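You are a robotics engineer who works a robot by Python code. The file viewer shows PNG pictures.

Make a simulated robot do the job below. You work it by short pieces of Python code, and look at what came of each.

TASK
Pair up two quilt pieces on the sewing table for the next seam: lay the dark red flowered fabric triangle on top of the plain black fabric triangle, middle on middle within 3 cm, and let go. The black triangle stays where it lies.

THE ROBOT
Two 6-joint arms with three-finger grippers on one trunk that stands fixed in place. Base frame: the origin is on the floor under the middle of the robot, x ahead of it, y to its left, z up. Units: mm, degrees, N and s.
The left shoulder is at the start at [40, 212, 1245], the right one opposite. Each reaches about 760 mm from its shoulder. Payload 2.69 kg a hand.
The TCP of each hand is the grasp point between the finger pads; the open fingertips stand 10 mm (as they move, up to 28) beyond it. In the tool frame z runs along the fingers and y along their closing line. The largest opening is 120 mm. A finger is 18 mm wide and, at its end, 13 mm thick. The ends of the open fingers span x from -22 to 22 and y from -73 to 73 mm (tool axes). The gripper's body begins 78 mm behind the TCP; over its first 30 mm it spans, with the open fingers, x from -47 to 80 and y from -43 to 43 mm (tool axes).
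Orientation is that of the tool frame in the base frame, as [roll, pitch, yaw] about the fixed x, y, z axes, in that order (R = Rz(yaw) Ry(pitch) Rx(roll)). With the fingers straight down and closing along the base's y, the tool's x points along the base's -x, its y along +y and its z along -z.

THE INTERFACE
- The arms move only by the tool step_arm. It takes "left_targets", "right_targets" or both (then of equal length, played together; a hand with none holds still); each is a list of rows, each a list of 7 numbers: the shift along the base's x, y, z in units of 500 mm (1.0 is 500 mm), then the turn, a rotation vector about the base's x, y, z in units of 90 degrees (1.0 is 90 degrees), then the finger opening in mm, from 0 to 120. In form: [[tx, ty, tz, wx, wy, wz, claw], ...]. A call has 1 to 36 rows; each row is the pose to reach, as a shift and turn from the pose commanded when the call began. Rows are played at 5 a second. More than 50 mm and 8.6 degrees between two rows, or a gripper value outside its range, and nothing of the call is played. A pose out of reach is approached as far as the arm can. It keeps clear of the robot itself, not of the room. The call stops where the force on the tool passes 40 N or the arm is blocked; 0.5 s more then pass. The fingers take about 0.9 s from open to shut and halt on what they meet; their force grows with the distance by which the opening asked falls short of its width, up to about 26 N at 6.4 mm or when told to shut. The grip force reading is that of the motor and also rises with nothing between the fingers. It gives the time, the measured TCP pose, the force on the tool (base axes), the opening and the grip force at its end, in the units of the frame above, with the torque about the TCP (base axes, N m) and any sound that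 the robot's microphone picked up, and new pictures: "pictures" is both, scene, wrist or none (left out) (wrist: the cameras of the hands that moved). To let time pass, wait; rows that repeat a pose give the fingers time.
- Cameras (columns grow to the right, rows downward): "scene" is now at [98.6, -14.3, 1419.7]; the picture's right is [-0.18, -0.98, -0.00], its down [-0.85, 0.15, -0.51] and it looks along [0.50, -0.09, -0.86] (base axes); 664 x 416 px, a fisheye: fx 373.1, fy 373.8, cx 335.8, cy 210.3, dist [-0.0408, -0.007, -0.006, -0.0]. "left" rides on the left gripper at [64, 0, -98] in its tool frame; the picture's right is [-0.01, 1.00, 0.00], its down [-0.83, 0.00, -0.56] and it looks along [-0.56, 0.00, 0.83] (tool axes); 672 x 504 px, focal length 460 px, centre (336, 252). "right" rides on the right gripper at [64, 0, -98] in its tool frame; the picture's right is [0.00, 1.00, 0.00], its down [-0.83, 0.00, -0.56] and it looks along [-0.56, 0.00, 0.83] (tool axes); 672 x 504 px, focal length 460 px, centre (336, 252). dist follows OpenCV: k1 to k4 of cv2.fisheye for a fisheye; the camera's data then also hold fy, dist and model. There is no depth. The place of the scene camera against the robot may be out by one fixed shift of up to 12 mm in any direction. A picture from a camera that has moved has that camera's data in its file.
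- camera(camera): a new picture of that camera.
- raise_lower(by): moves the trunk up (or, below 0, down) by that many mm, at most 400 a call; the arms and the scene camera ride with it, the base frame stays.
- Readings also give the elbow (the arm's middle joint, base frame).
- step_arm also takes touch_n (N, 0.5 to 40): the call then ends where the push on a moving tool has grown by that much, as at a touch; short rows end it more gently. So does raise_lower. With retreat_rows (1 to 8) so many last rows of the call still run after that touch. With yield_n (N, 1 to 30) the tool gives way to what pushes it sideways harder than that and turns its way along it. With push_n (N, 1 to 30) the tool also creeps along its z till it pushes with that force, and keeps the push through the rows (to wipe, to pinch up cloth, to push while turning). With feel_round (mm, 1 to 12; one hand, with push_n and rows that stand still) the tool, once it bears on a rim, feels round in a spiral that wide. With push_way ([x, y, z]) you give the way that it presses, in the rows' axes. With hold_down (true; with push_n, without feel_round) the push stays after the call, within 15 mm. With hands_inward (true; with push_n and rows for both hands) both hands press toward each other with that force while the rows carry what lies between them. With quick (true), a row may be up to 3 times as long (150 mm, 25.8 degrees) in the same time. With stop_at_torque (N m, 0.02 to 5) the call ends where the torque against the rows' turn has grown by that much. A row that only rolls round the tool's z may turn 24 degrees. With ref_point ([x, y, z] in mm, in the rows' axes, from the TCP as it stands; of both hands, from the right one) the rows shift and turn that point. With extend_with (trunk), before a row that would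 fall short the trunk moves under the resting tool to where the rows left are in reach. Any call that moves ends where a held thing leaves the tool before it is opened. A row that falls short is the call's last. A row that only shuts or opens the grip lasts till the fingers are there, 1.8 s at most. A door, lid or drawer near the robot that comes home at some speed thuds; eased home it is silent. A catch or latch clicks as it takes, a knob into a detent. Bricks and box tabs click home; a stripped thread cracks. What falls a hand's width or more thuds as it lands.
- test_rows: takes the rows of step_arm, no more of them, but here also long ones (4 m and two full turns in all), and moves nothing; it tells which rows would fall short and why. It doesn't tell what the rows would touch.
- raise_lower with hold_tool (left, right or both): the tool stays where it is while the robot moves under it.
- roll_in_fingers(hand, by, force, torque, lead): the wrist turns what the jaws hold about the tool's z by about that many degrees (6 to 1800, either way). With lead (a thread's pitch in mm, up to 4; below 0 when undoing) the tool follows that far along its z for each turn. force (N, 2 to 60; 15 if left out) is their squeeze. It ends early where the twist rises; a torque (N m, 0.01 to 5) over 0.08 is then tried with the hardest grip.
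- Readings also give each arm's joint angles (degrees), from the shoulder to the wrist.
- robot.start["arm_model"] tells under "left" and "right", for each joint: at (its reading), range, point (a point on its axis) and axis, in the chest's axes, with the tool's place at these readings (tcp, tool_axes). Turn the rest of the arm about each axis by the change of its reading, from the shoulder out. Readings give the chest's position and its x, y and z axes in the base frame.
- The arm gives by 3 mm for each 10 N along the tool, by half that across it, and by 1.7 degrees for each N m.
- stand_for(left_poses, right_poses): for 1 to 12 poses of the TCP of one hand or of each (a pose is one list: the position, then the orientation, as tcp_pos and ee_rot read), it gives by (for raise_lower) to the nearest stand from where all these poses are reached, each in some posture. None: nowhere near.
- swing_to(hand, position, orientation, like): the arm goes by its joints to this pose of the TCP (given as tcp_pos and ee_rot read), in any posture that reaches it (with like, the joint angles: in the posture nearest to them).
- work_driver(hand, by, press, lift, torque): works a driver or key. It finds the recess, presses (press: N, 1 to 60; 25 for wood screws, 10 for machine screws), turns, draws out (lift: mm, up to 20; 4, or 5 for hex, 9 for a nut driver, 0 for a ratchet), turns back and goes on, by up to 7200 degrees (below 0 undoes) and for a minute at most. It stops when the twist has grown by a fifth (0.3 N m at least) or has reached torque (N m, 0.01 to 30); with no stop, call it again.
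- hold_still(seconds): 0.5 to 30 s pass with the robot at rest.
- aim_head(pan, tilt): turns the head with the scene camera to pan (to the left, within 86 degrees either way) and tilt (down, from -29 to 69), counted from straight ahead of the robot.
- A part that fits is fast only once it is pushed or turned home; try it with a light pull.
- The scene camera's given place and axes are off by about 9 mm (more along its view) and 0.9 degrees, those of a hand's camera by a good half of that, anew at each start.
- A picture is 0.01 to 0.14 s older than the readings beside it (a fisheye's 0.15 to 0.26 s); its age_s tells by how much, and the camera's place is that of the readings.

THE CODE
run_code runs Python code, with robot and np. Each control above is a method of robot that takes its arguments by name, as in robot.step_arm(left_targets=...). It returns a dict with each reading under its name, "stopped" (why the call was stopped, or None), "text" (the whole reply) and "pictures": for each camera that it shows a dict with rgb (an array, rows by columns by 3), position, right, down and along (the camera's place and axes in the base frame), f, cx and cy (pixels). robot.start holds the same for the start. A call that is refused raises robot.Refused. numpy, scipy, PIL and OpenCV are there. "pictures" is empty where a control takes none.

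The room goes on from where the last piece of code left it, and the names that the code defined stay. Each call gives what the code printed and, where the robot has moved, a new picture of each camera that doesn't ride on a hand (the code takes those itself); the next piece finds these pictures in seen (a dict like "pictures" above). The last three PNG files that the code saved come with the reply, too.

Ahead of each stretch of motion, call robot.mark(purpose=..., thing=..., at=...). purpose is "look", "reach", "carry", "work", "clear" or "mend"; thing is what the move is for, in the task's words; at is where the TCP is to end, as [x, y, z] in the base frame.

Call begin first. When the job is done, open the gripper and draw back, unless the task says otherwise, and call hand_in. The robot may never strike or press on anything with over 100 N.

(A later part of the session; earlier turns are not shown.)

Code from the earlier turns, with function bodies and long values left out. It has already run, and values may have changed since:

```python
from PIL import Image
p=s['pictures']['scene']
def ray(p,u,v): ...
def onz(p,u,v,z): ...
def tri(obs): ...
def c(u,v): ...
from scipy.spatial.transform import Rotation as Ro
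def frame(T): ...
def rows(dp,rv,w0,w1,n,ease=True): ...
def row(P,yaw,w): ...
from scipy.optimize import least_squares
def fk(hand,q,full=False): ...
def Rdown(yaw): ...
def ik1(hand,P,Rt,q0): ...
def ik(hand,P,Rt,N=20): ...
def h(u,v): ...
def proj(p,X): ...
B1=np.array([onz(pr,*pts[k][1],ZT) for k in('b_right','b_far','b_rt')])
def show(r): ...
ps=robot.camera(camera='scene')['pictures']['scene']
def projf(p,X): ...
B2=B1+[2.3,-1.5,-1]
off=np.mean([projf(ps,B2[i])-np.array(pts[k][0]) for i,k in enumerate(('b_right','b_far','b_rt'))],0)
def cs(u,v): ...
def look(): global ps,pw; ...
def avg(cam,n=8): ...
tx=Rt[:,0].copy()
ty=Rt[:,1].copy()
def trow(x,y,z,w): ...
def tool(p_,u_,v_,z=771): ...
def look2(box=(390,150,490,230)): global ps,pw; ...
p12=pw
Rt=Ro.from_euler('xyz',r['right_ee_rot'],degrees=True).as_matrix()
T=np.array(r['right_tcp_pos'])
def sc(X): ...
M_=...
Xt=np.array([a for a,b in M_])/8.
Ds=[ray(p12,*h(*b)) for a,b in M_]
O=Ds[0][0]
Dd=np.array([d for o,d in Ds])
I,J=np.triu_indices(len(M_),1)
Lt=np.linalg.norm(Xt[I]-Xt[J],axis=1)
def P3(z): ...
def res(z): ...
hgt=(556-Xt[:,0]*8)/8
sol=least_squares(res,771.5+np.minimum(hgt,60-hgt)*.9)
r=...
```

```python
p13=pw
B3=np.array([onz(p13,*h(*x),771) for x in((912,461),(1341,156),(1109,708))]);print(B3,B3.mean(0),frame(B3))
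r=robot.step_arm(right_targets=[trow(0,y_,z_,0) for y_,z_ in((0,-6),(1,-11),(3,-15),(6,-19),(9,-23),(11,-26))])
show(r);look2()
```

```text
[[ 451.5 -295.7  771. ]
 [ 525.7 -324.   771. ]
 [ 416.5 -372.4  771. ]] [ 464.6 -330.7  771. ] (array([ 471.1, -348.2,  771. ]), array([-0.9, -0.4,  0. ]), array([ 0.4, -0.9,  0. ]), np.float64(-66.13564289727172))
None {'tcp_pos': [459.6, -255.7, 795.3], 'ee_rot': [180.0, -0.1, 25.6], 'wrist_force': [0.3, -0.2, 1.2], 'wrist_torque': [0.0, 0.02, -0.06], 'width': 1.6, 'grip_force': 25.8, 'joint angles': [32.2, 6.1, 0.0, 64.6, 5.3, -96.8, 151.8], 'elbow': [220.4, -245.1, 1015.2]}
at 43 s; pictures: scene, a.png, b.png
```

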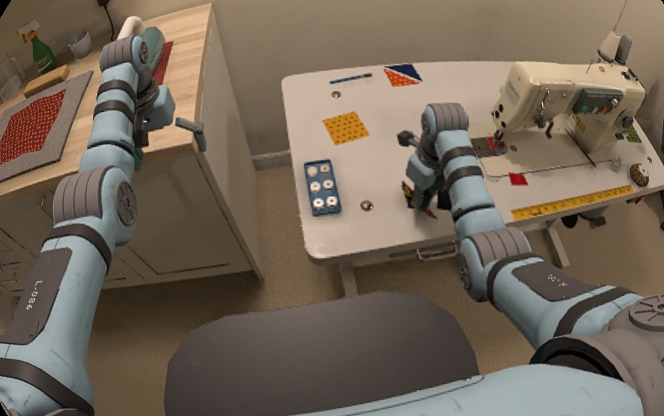

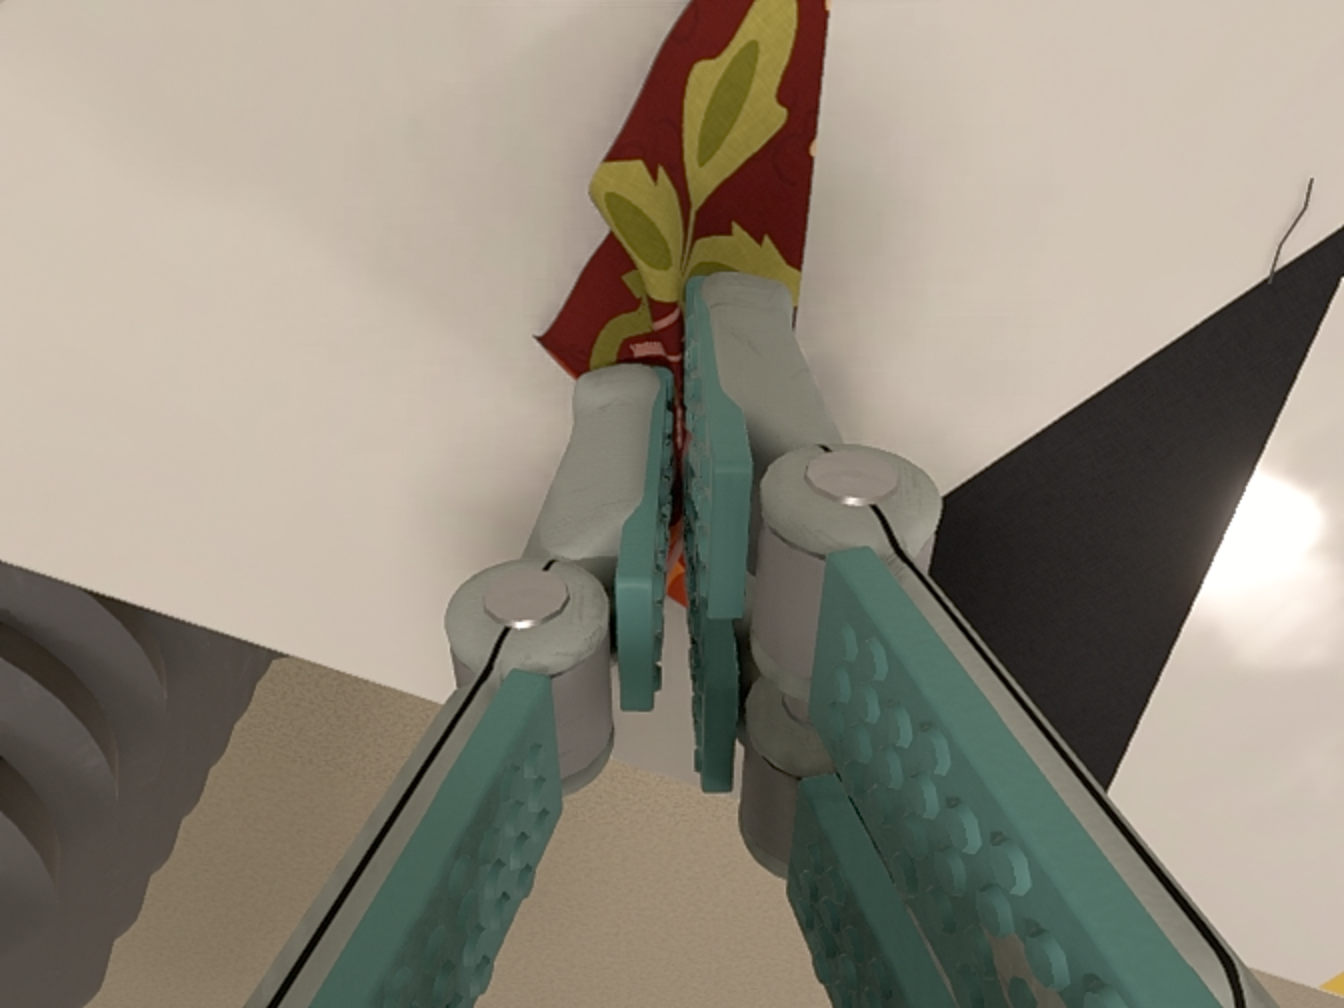

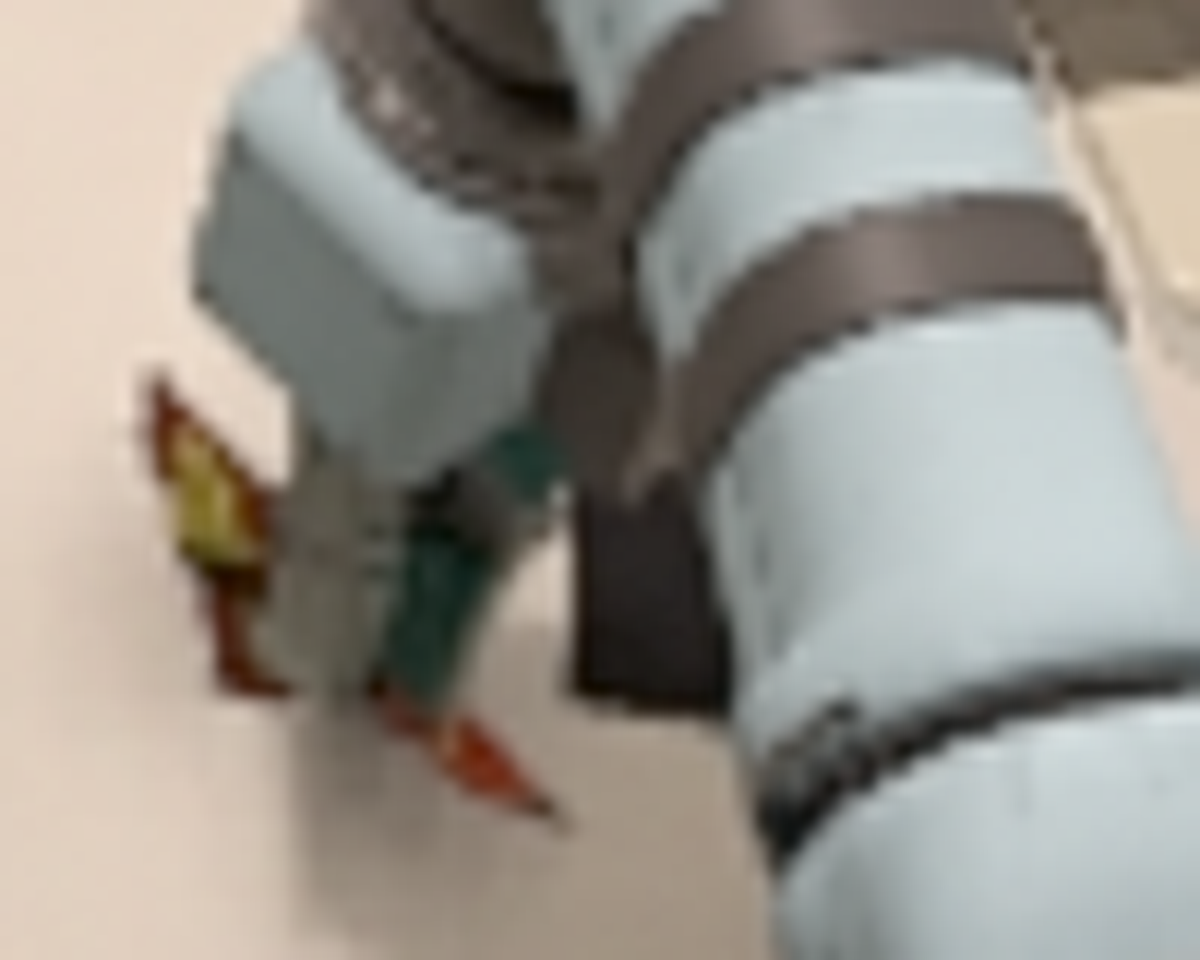

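```python
p14=pw
cur=np.array(r['right_tcp_pos'])
print('red apex',tool(p14,537,340),'hyp',tool(p14,829,0),tool(p14,798,300))
mb=frame(B3)[0];tgt=mb-28.5*ty-10*tx
r=robot.step_arm(right_targets=[trow(0,0,z_,0) for z_ in(-3,-5.5,-7.5,-8.5,-8.5,-8.5,-8.5)])
show(r)
cur=np.array(r['right_tcp_pos'])
dx=(tgt-cur)@tx;dy=(tgt-cur)@ty-1
robot.mark(purpose='carry',thing='dark red flowered fabric triangle',at=[float(tgt[0]),float(tgt[1]),789.])
r=robot.step_arm(right_targets=[trow(dx*t,dy*t,z_,0) for t,z_ in((0,12),(.03,26),(.25,31),(.6,31),(.9,29),(1,25))])
show(r);look2((405,150,505,230))
```

```text
red apex [ 11.4 -19.   24.3] hyp [53.6 17.9 24.4] [17.4 17.2 24.3]
None {'tcp_pos': [459.4, -256.5, 787.6], 'ee_rot': [180.0, -0.1, 25.6], 'wrist_force': [-1.4, 0.3, 2.7], 'mean force': [-0.11, -0.26, 2.24], 'wrist_torque': [-0.01, -0.01, -0.01], 'width': 1.6, 'grip_force': 25.2, 'joint angles': [32.3, 6.0, 0.0, 62.6, 5.1, -95.0, 151.6], 'elbow': [220.4, -245.1, 1015.2]}
None {'tcp_pos': [448.2, -327.2, 811.7], 'ee_rot': [-179.9, 0.0, 25.6], 'wrist_force': [-0.2, 0.0, 0.1], 'wrist_torque': [0.01, -0.03, -0.02], 'width': 1.6, 'grip_force': 25.1, 'joint angles': [31.4, 16.2, 0.0, 67.2, 14.0, -99.4, 148.2], 'elbow': [210.5, -293.8, 1021.9]}
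at 46 s; pictures: scene, a.png, b.png
```

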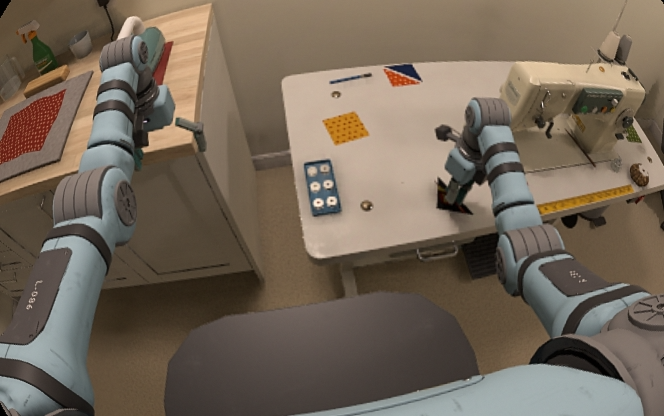

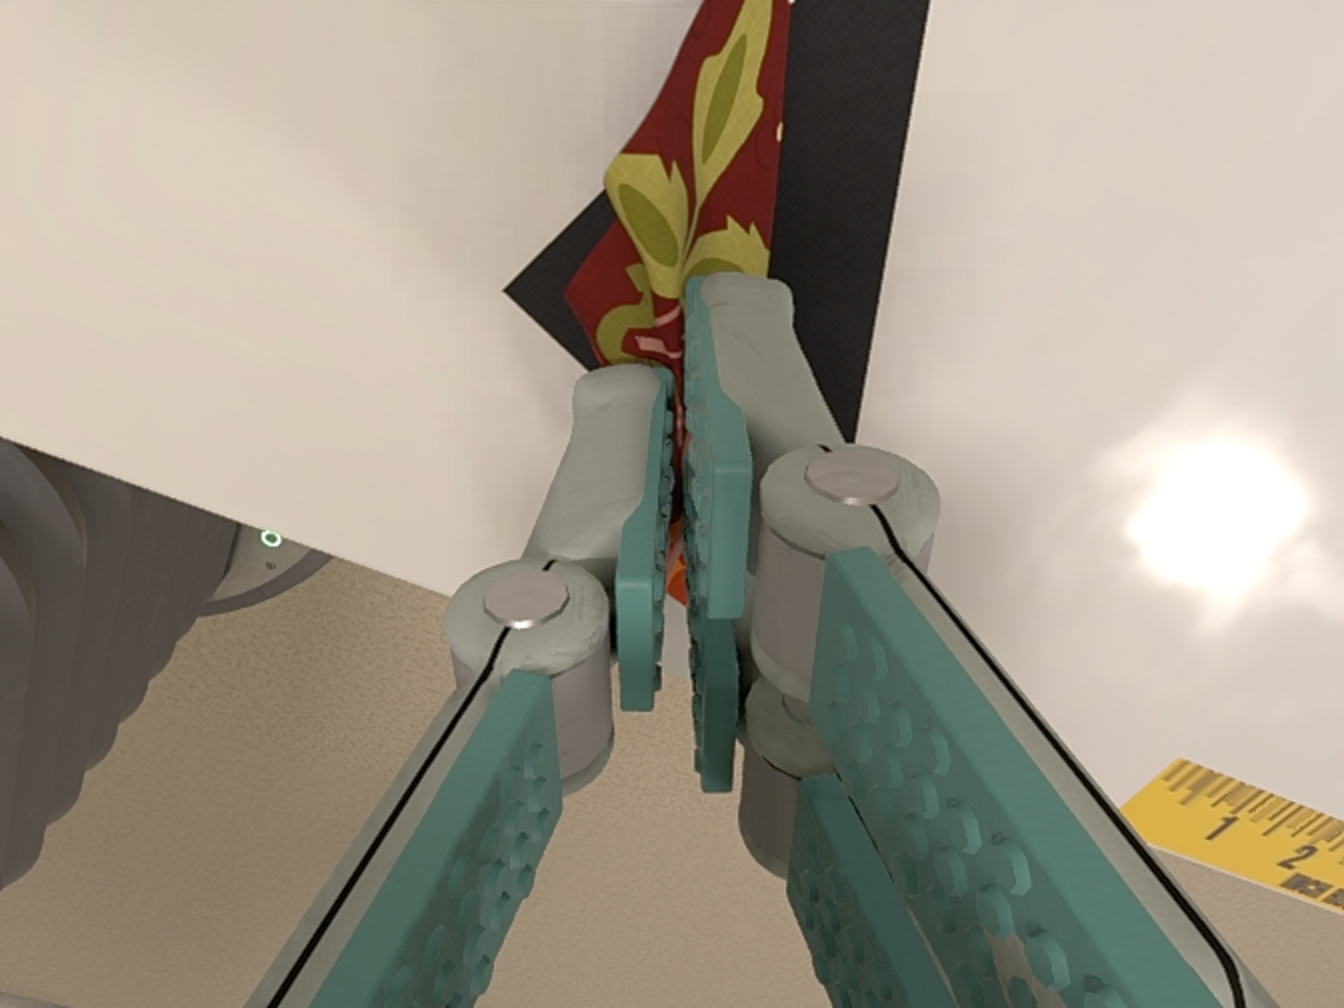

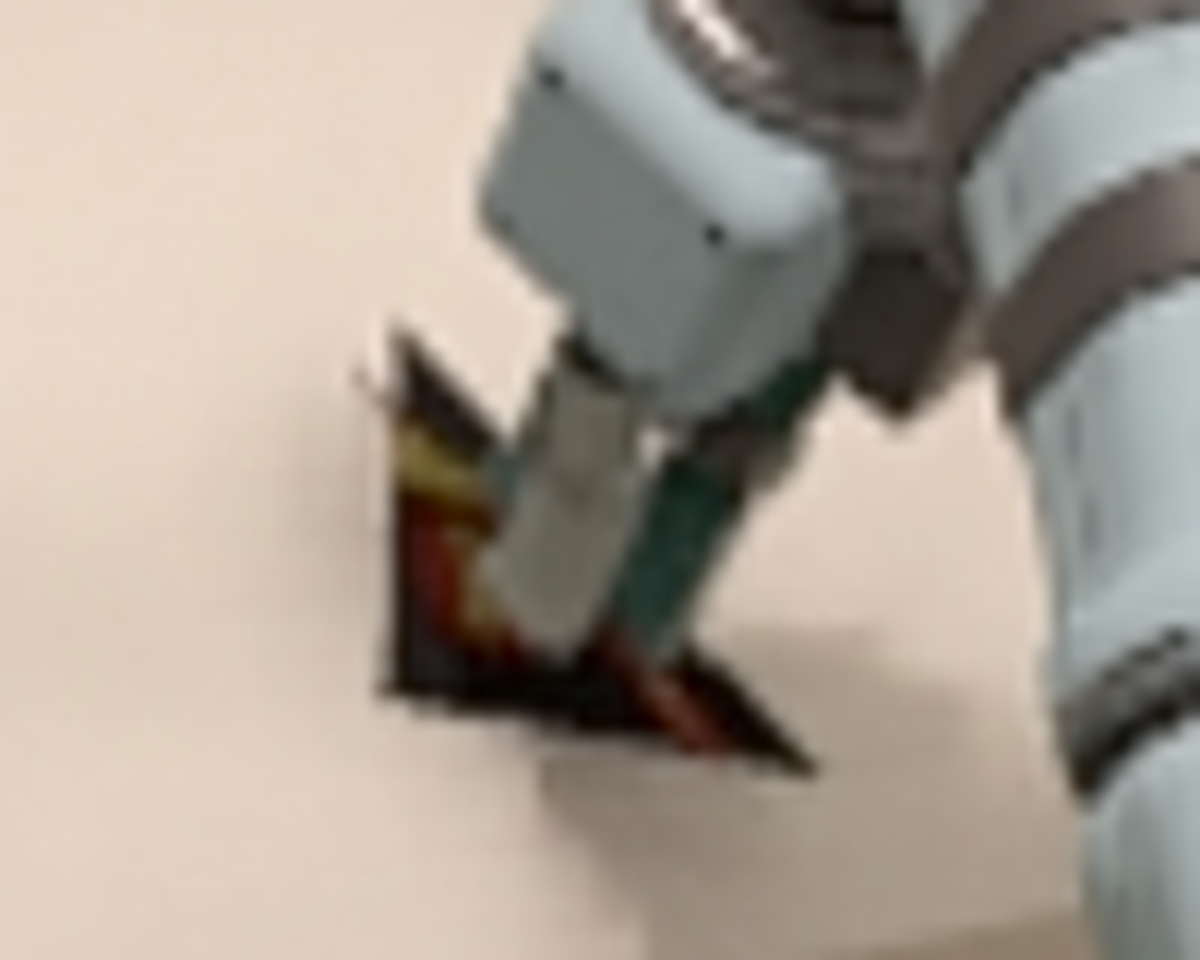

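```python
p15=pw
print('black apex',tool(p15,502,291),'hyp',tool(p15,930,0),tool(p15,855,440))
r=robot.step_arm(right_targets=[trow(x_,y_,z_,0) for x_,y_,z_ in((.5,0,-6),(1,1.5,-11),(1,2.5,-15),(1,2.5,-18))])
show(r);look2((405,150,505,230))
```

```text
black apex [ 11.6 -27.6  40.7] hyp [52.3 33.2 40.8] [-14.9  31.1  40.7]
None {'tcp_pos': [451.3, -327.9, 792.1], 'ee_rot': [180.0, -0.1, 25.6], 'wrist_force': [0.6, 0.1, -0.2], 'wrist_torque': [0.0, -0.03, -0.02], 'width': 1.6, 'grip_force': 25.9, 'joint angles': [32.1, 15.6, 0.0, 61.6, 13.2, -94.5, 147.0], 'elbow': [215.7, -290.2, 1016.9]}
at 47 s; pictures: scene, a.png, b.png
```

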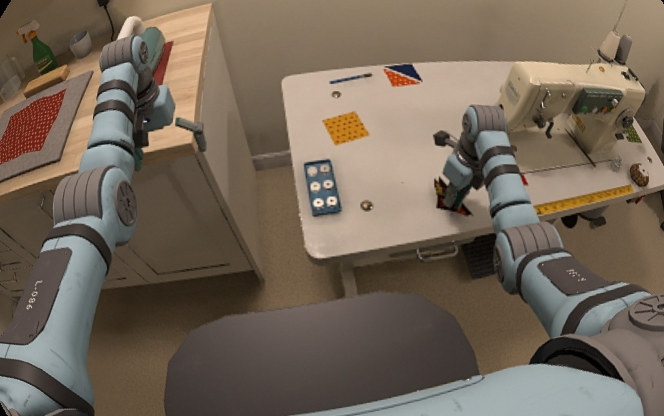

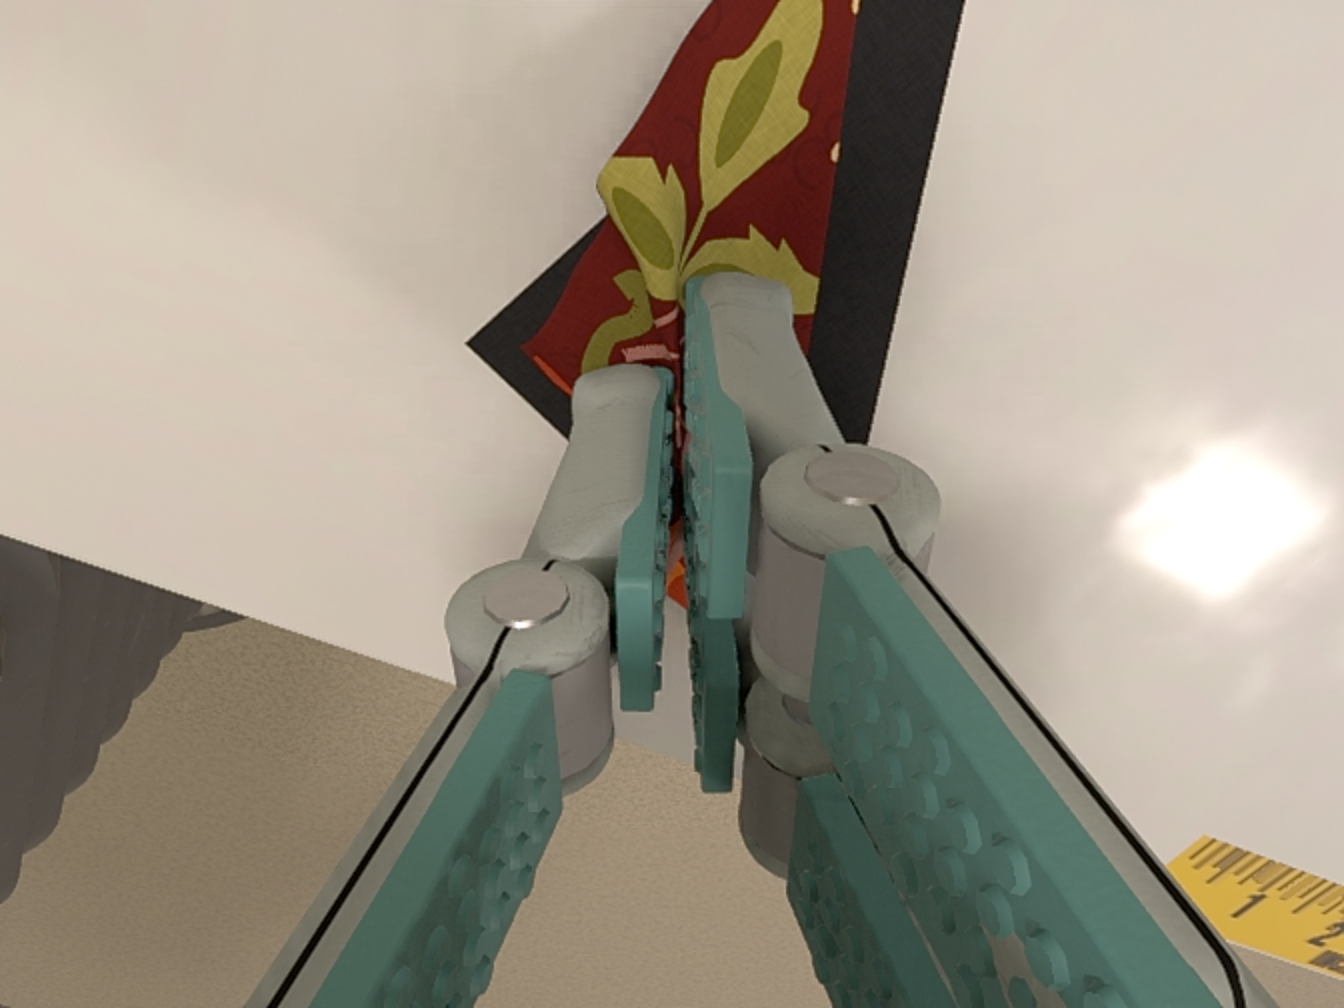

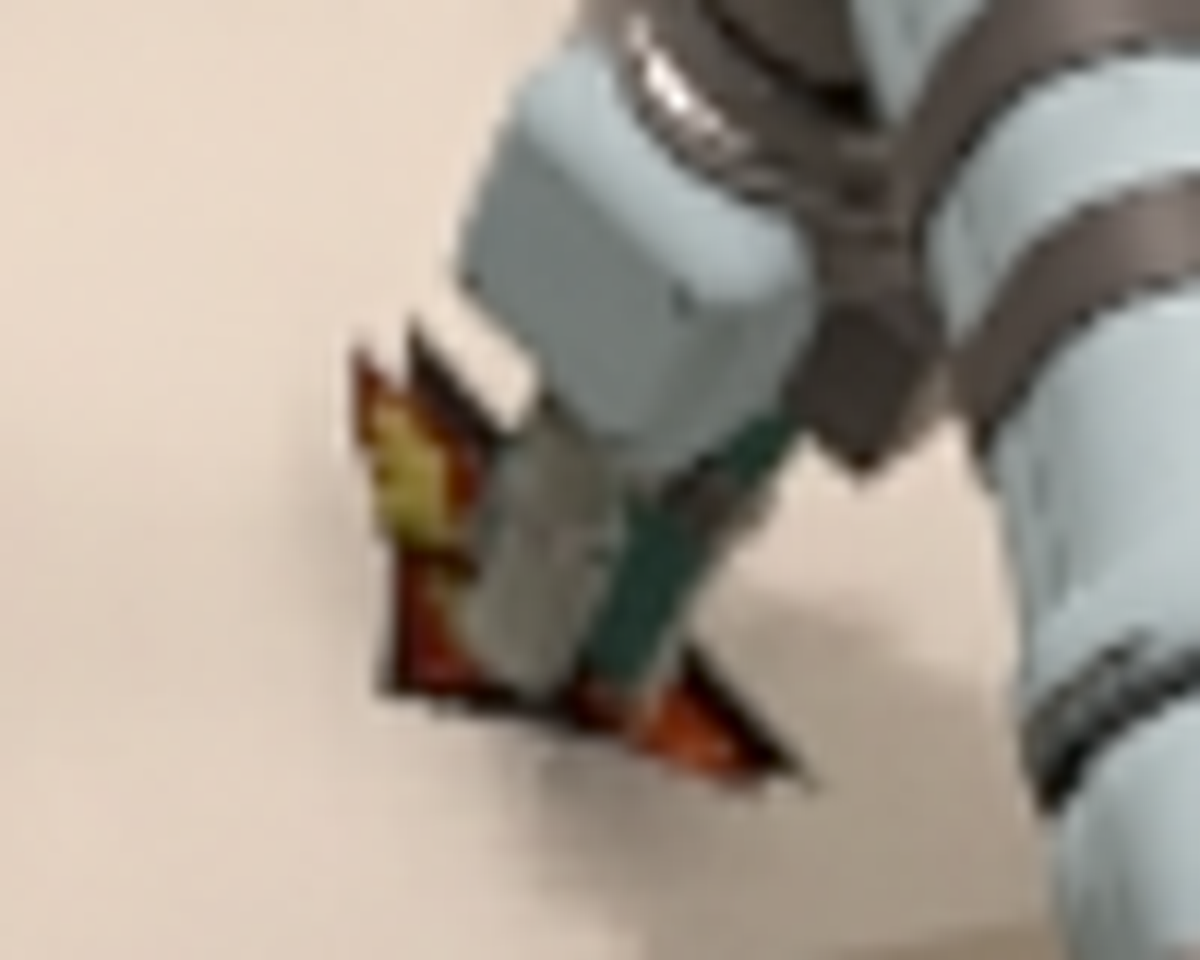

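```python
p16=pw
cur=np.array(r['right_tcp_pos'])
robot.mark(purpose='work',thing='dark red flowered fabric triangle',at=[float(cur[0]),float(cur[1]),789.])
r=robot.step_arm(right_targets=[trow(0,0,z_,w) for z_,w in((-2.5,0),(-4.5,0),(-4.5,0),(-4,13),(-3.5,18),(-3.5,23))])
show(r);look2((405,150,505,230))
```

```text
None {'tcp_pos': [450.9, -328.1, 790.0], 'ee_rot': [180.0, -0.1, 25.6], 'wrist_force': [-0.1, -0.4, 0.5], 'wrist_torque': [0.0, 0.01, 0.01], 'width': 23.2, 'grip_force': 0.0, 'joint angles': [32.1, 15.5, 0.0, 61.0, 13.1, -93.8, 146.9], 'elbow': [213.1, -291.6, 1020.5]}
at 49 s; pictures: scene, a.png, b.png
```

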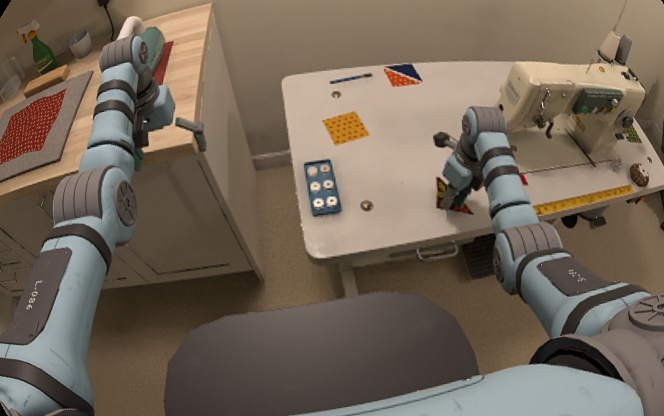

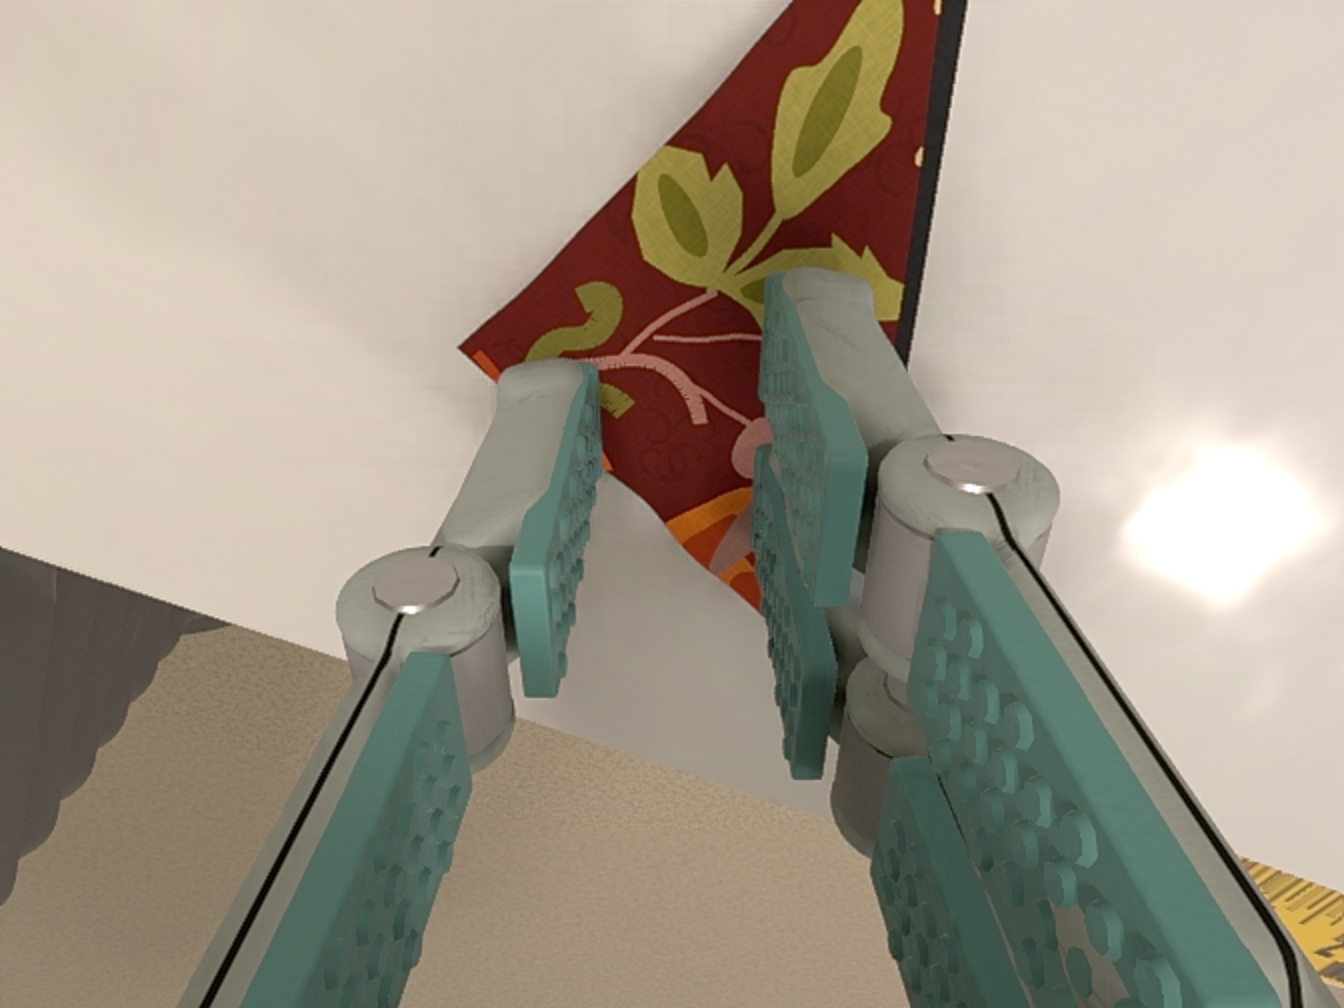

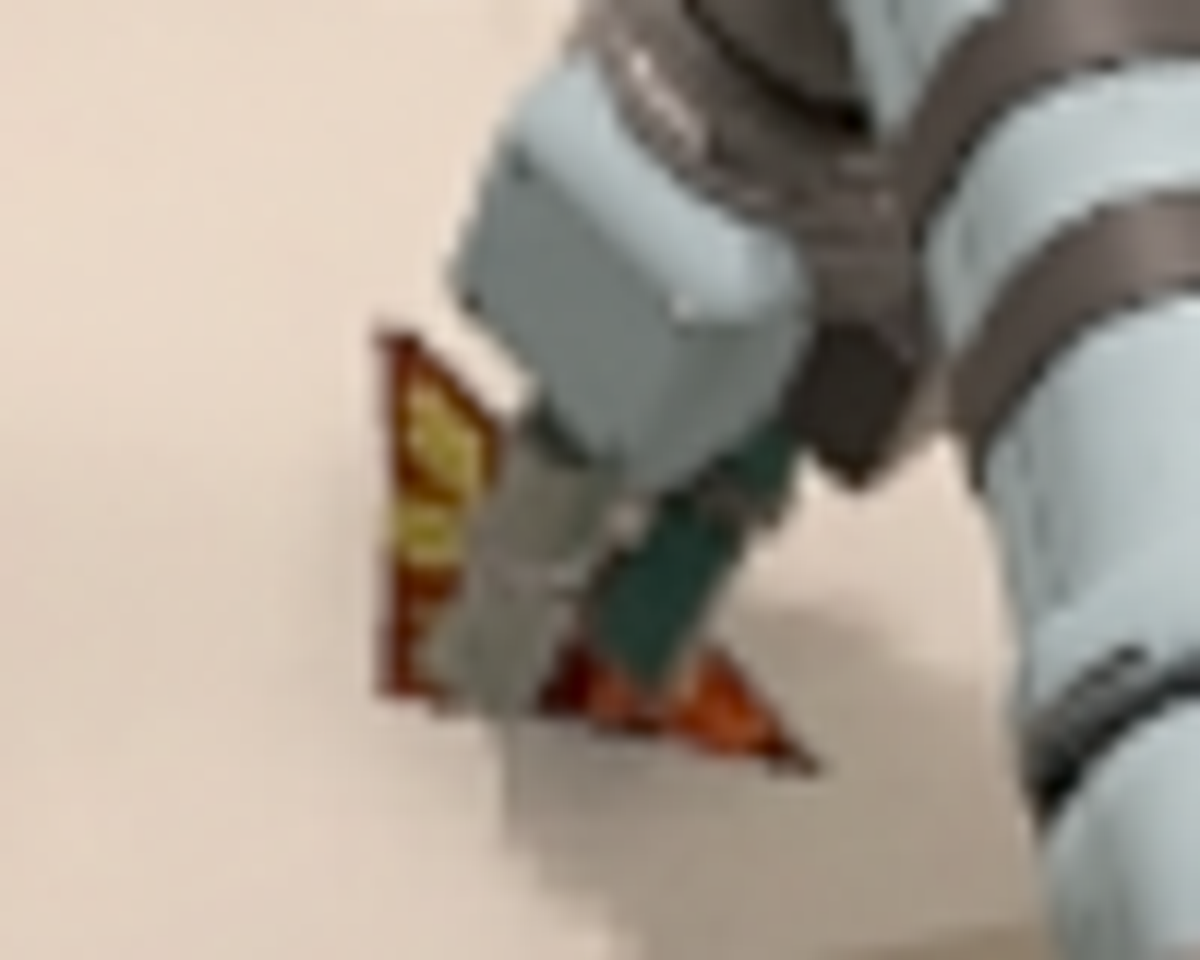

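```python
cur=np.array(r['right_tcp_pos']);tgt=cur+45*tx-10*ty
rr=[trow(*x) for x in((0,0,5,23),(0,0,16,23),(5,-1,38,50),(18,-4,62,80),(35,-8,80,105),(45,-10,88,120))]
print(robot.test_rows(right_targets=rr)['text'])
robot.mark(purpose='clear',thing='dark red flowered fabric triangle',at=[float(tgt[0]),float(tgt[1]),878.])
r=robot.step_arm(right_targets=rr)
show(r);look2((405,150,505,230))
```

```text
every row is in reach
None {'tcp_pos': [487.8, -300.8, 877.2], 'ee_rot': [179.9, -0.1, 25.5], 'wrist_force': [0.0, 0.5, 1.0], 'wrist_torque': [-0.01, 0.02, -0.01], 'width': 120.0, 'grip_force': 0.0, 'joint angles': [41.9, 12.0, 0.0, 65.3, 9.1, -107.6, 149.2], 'elbow': [253.0, -272.6, 1051.1]}
at 51 s; pictures: scene, a.png, b.png
```

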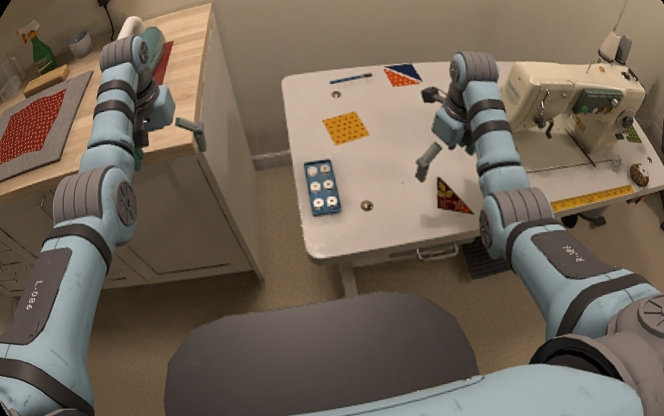

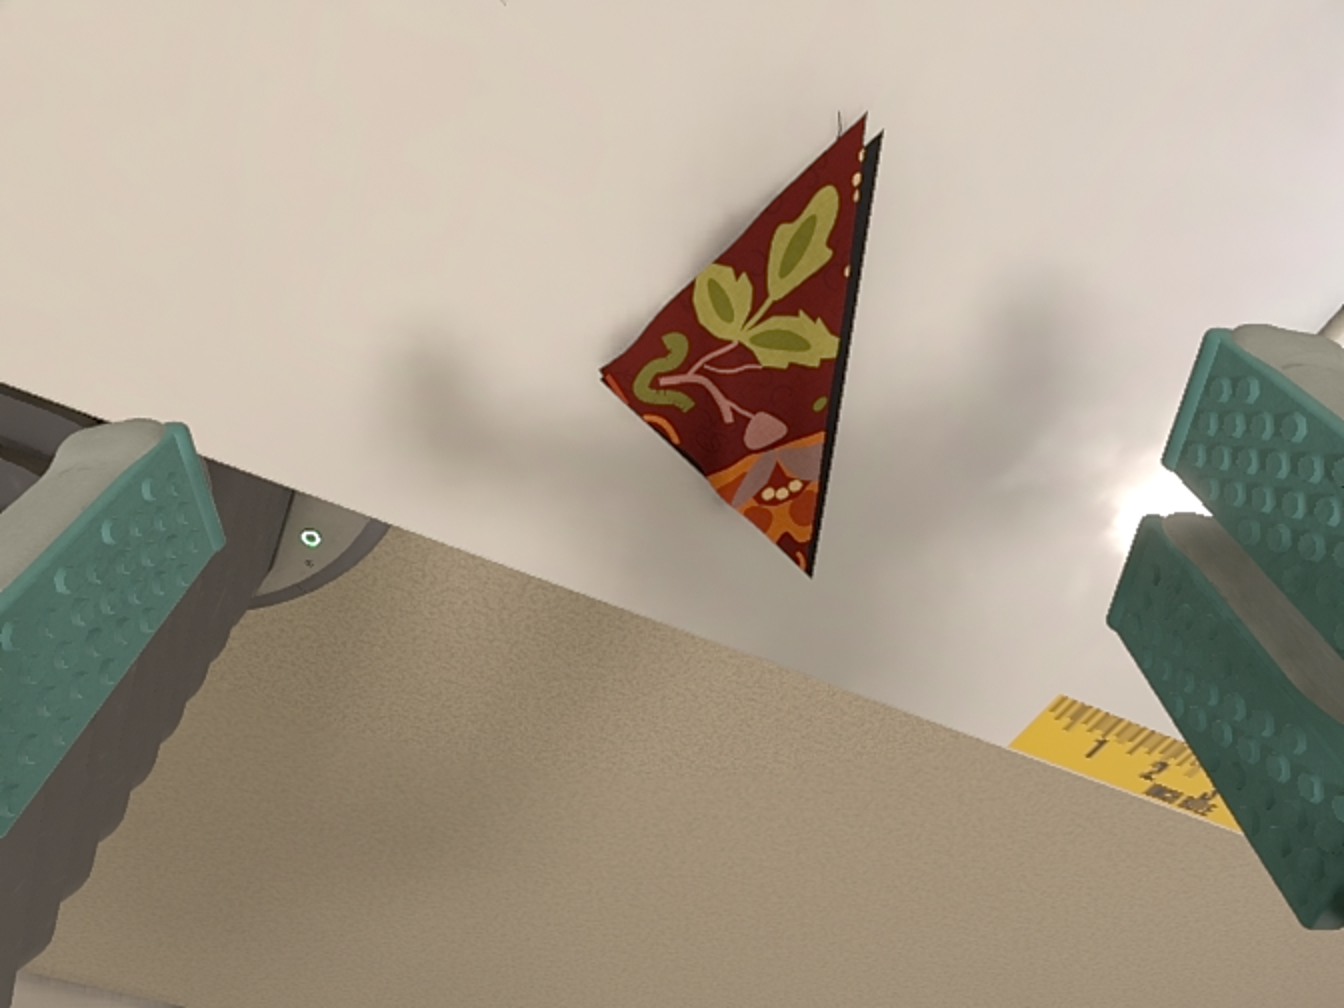

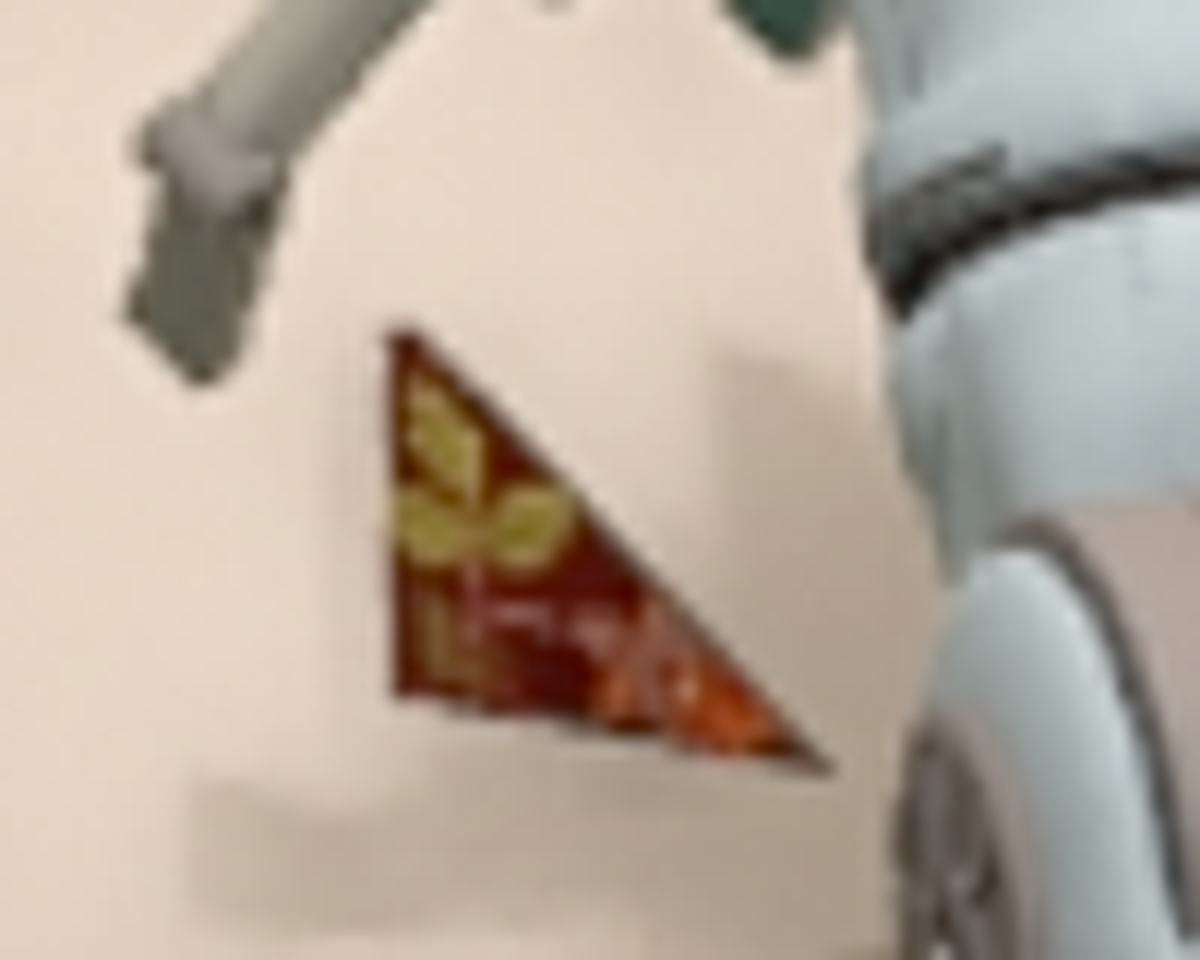

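```python
Rf=np.array([onz(pw,*h(*x),772) for x in((600,370),(867,110),(808,575))])
Bf=np.array([onz(pw,*h(*x),771) for x in((600,378),(884,128),(812,578))])
print('red',Rf.mean(0),'black',Bf.mean(0),'apart',np.linalg.norm((Rf-Bf).mean(0)[:2]),'black moved',np.linalg.norm((Bf-B2).mean(0)[:2]),'turned',frame(Bf)[3]-frame(B1)[3])
box=(270,40,664,270)
o=Image.new('RGB',(394,460));o.paste(Image.fromarray(p['rgb']).crop(box),(0,0));o.paste(Image.fromarray(ps['rgb'].astype('uint8')).crop(box),(0,230));o.resize((985,1150),Image.BICUBIC).save('c.png')
```

```text
red [ 466.7 -333.1  772. ] black [ 465.1 -335.9  771. ] apart 3.2673922063932133 black moved 8.642400774649776 turned -1.4968618513491094
at 51 s; pictures: c.png
```

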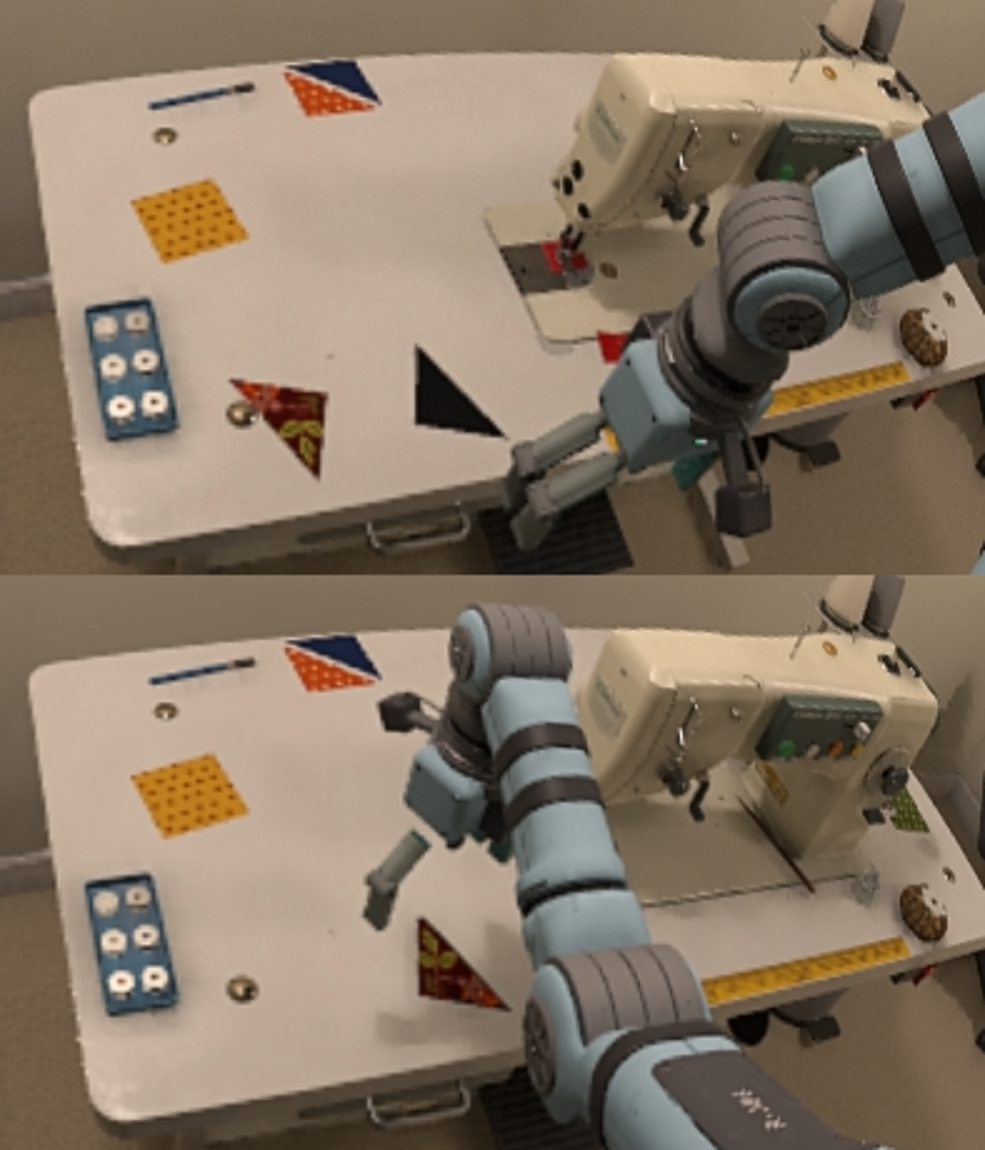

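Request:
hand_in()

```text
Handed in.
```

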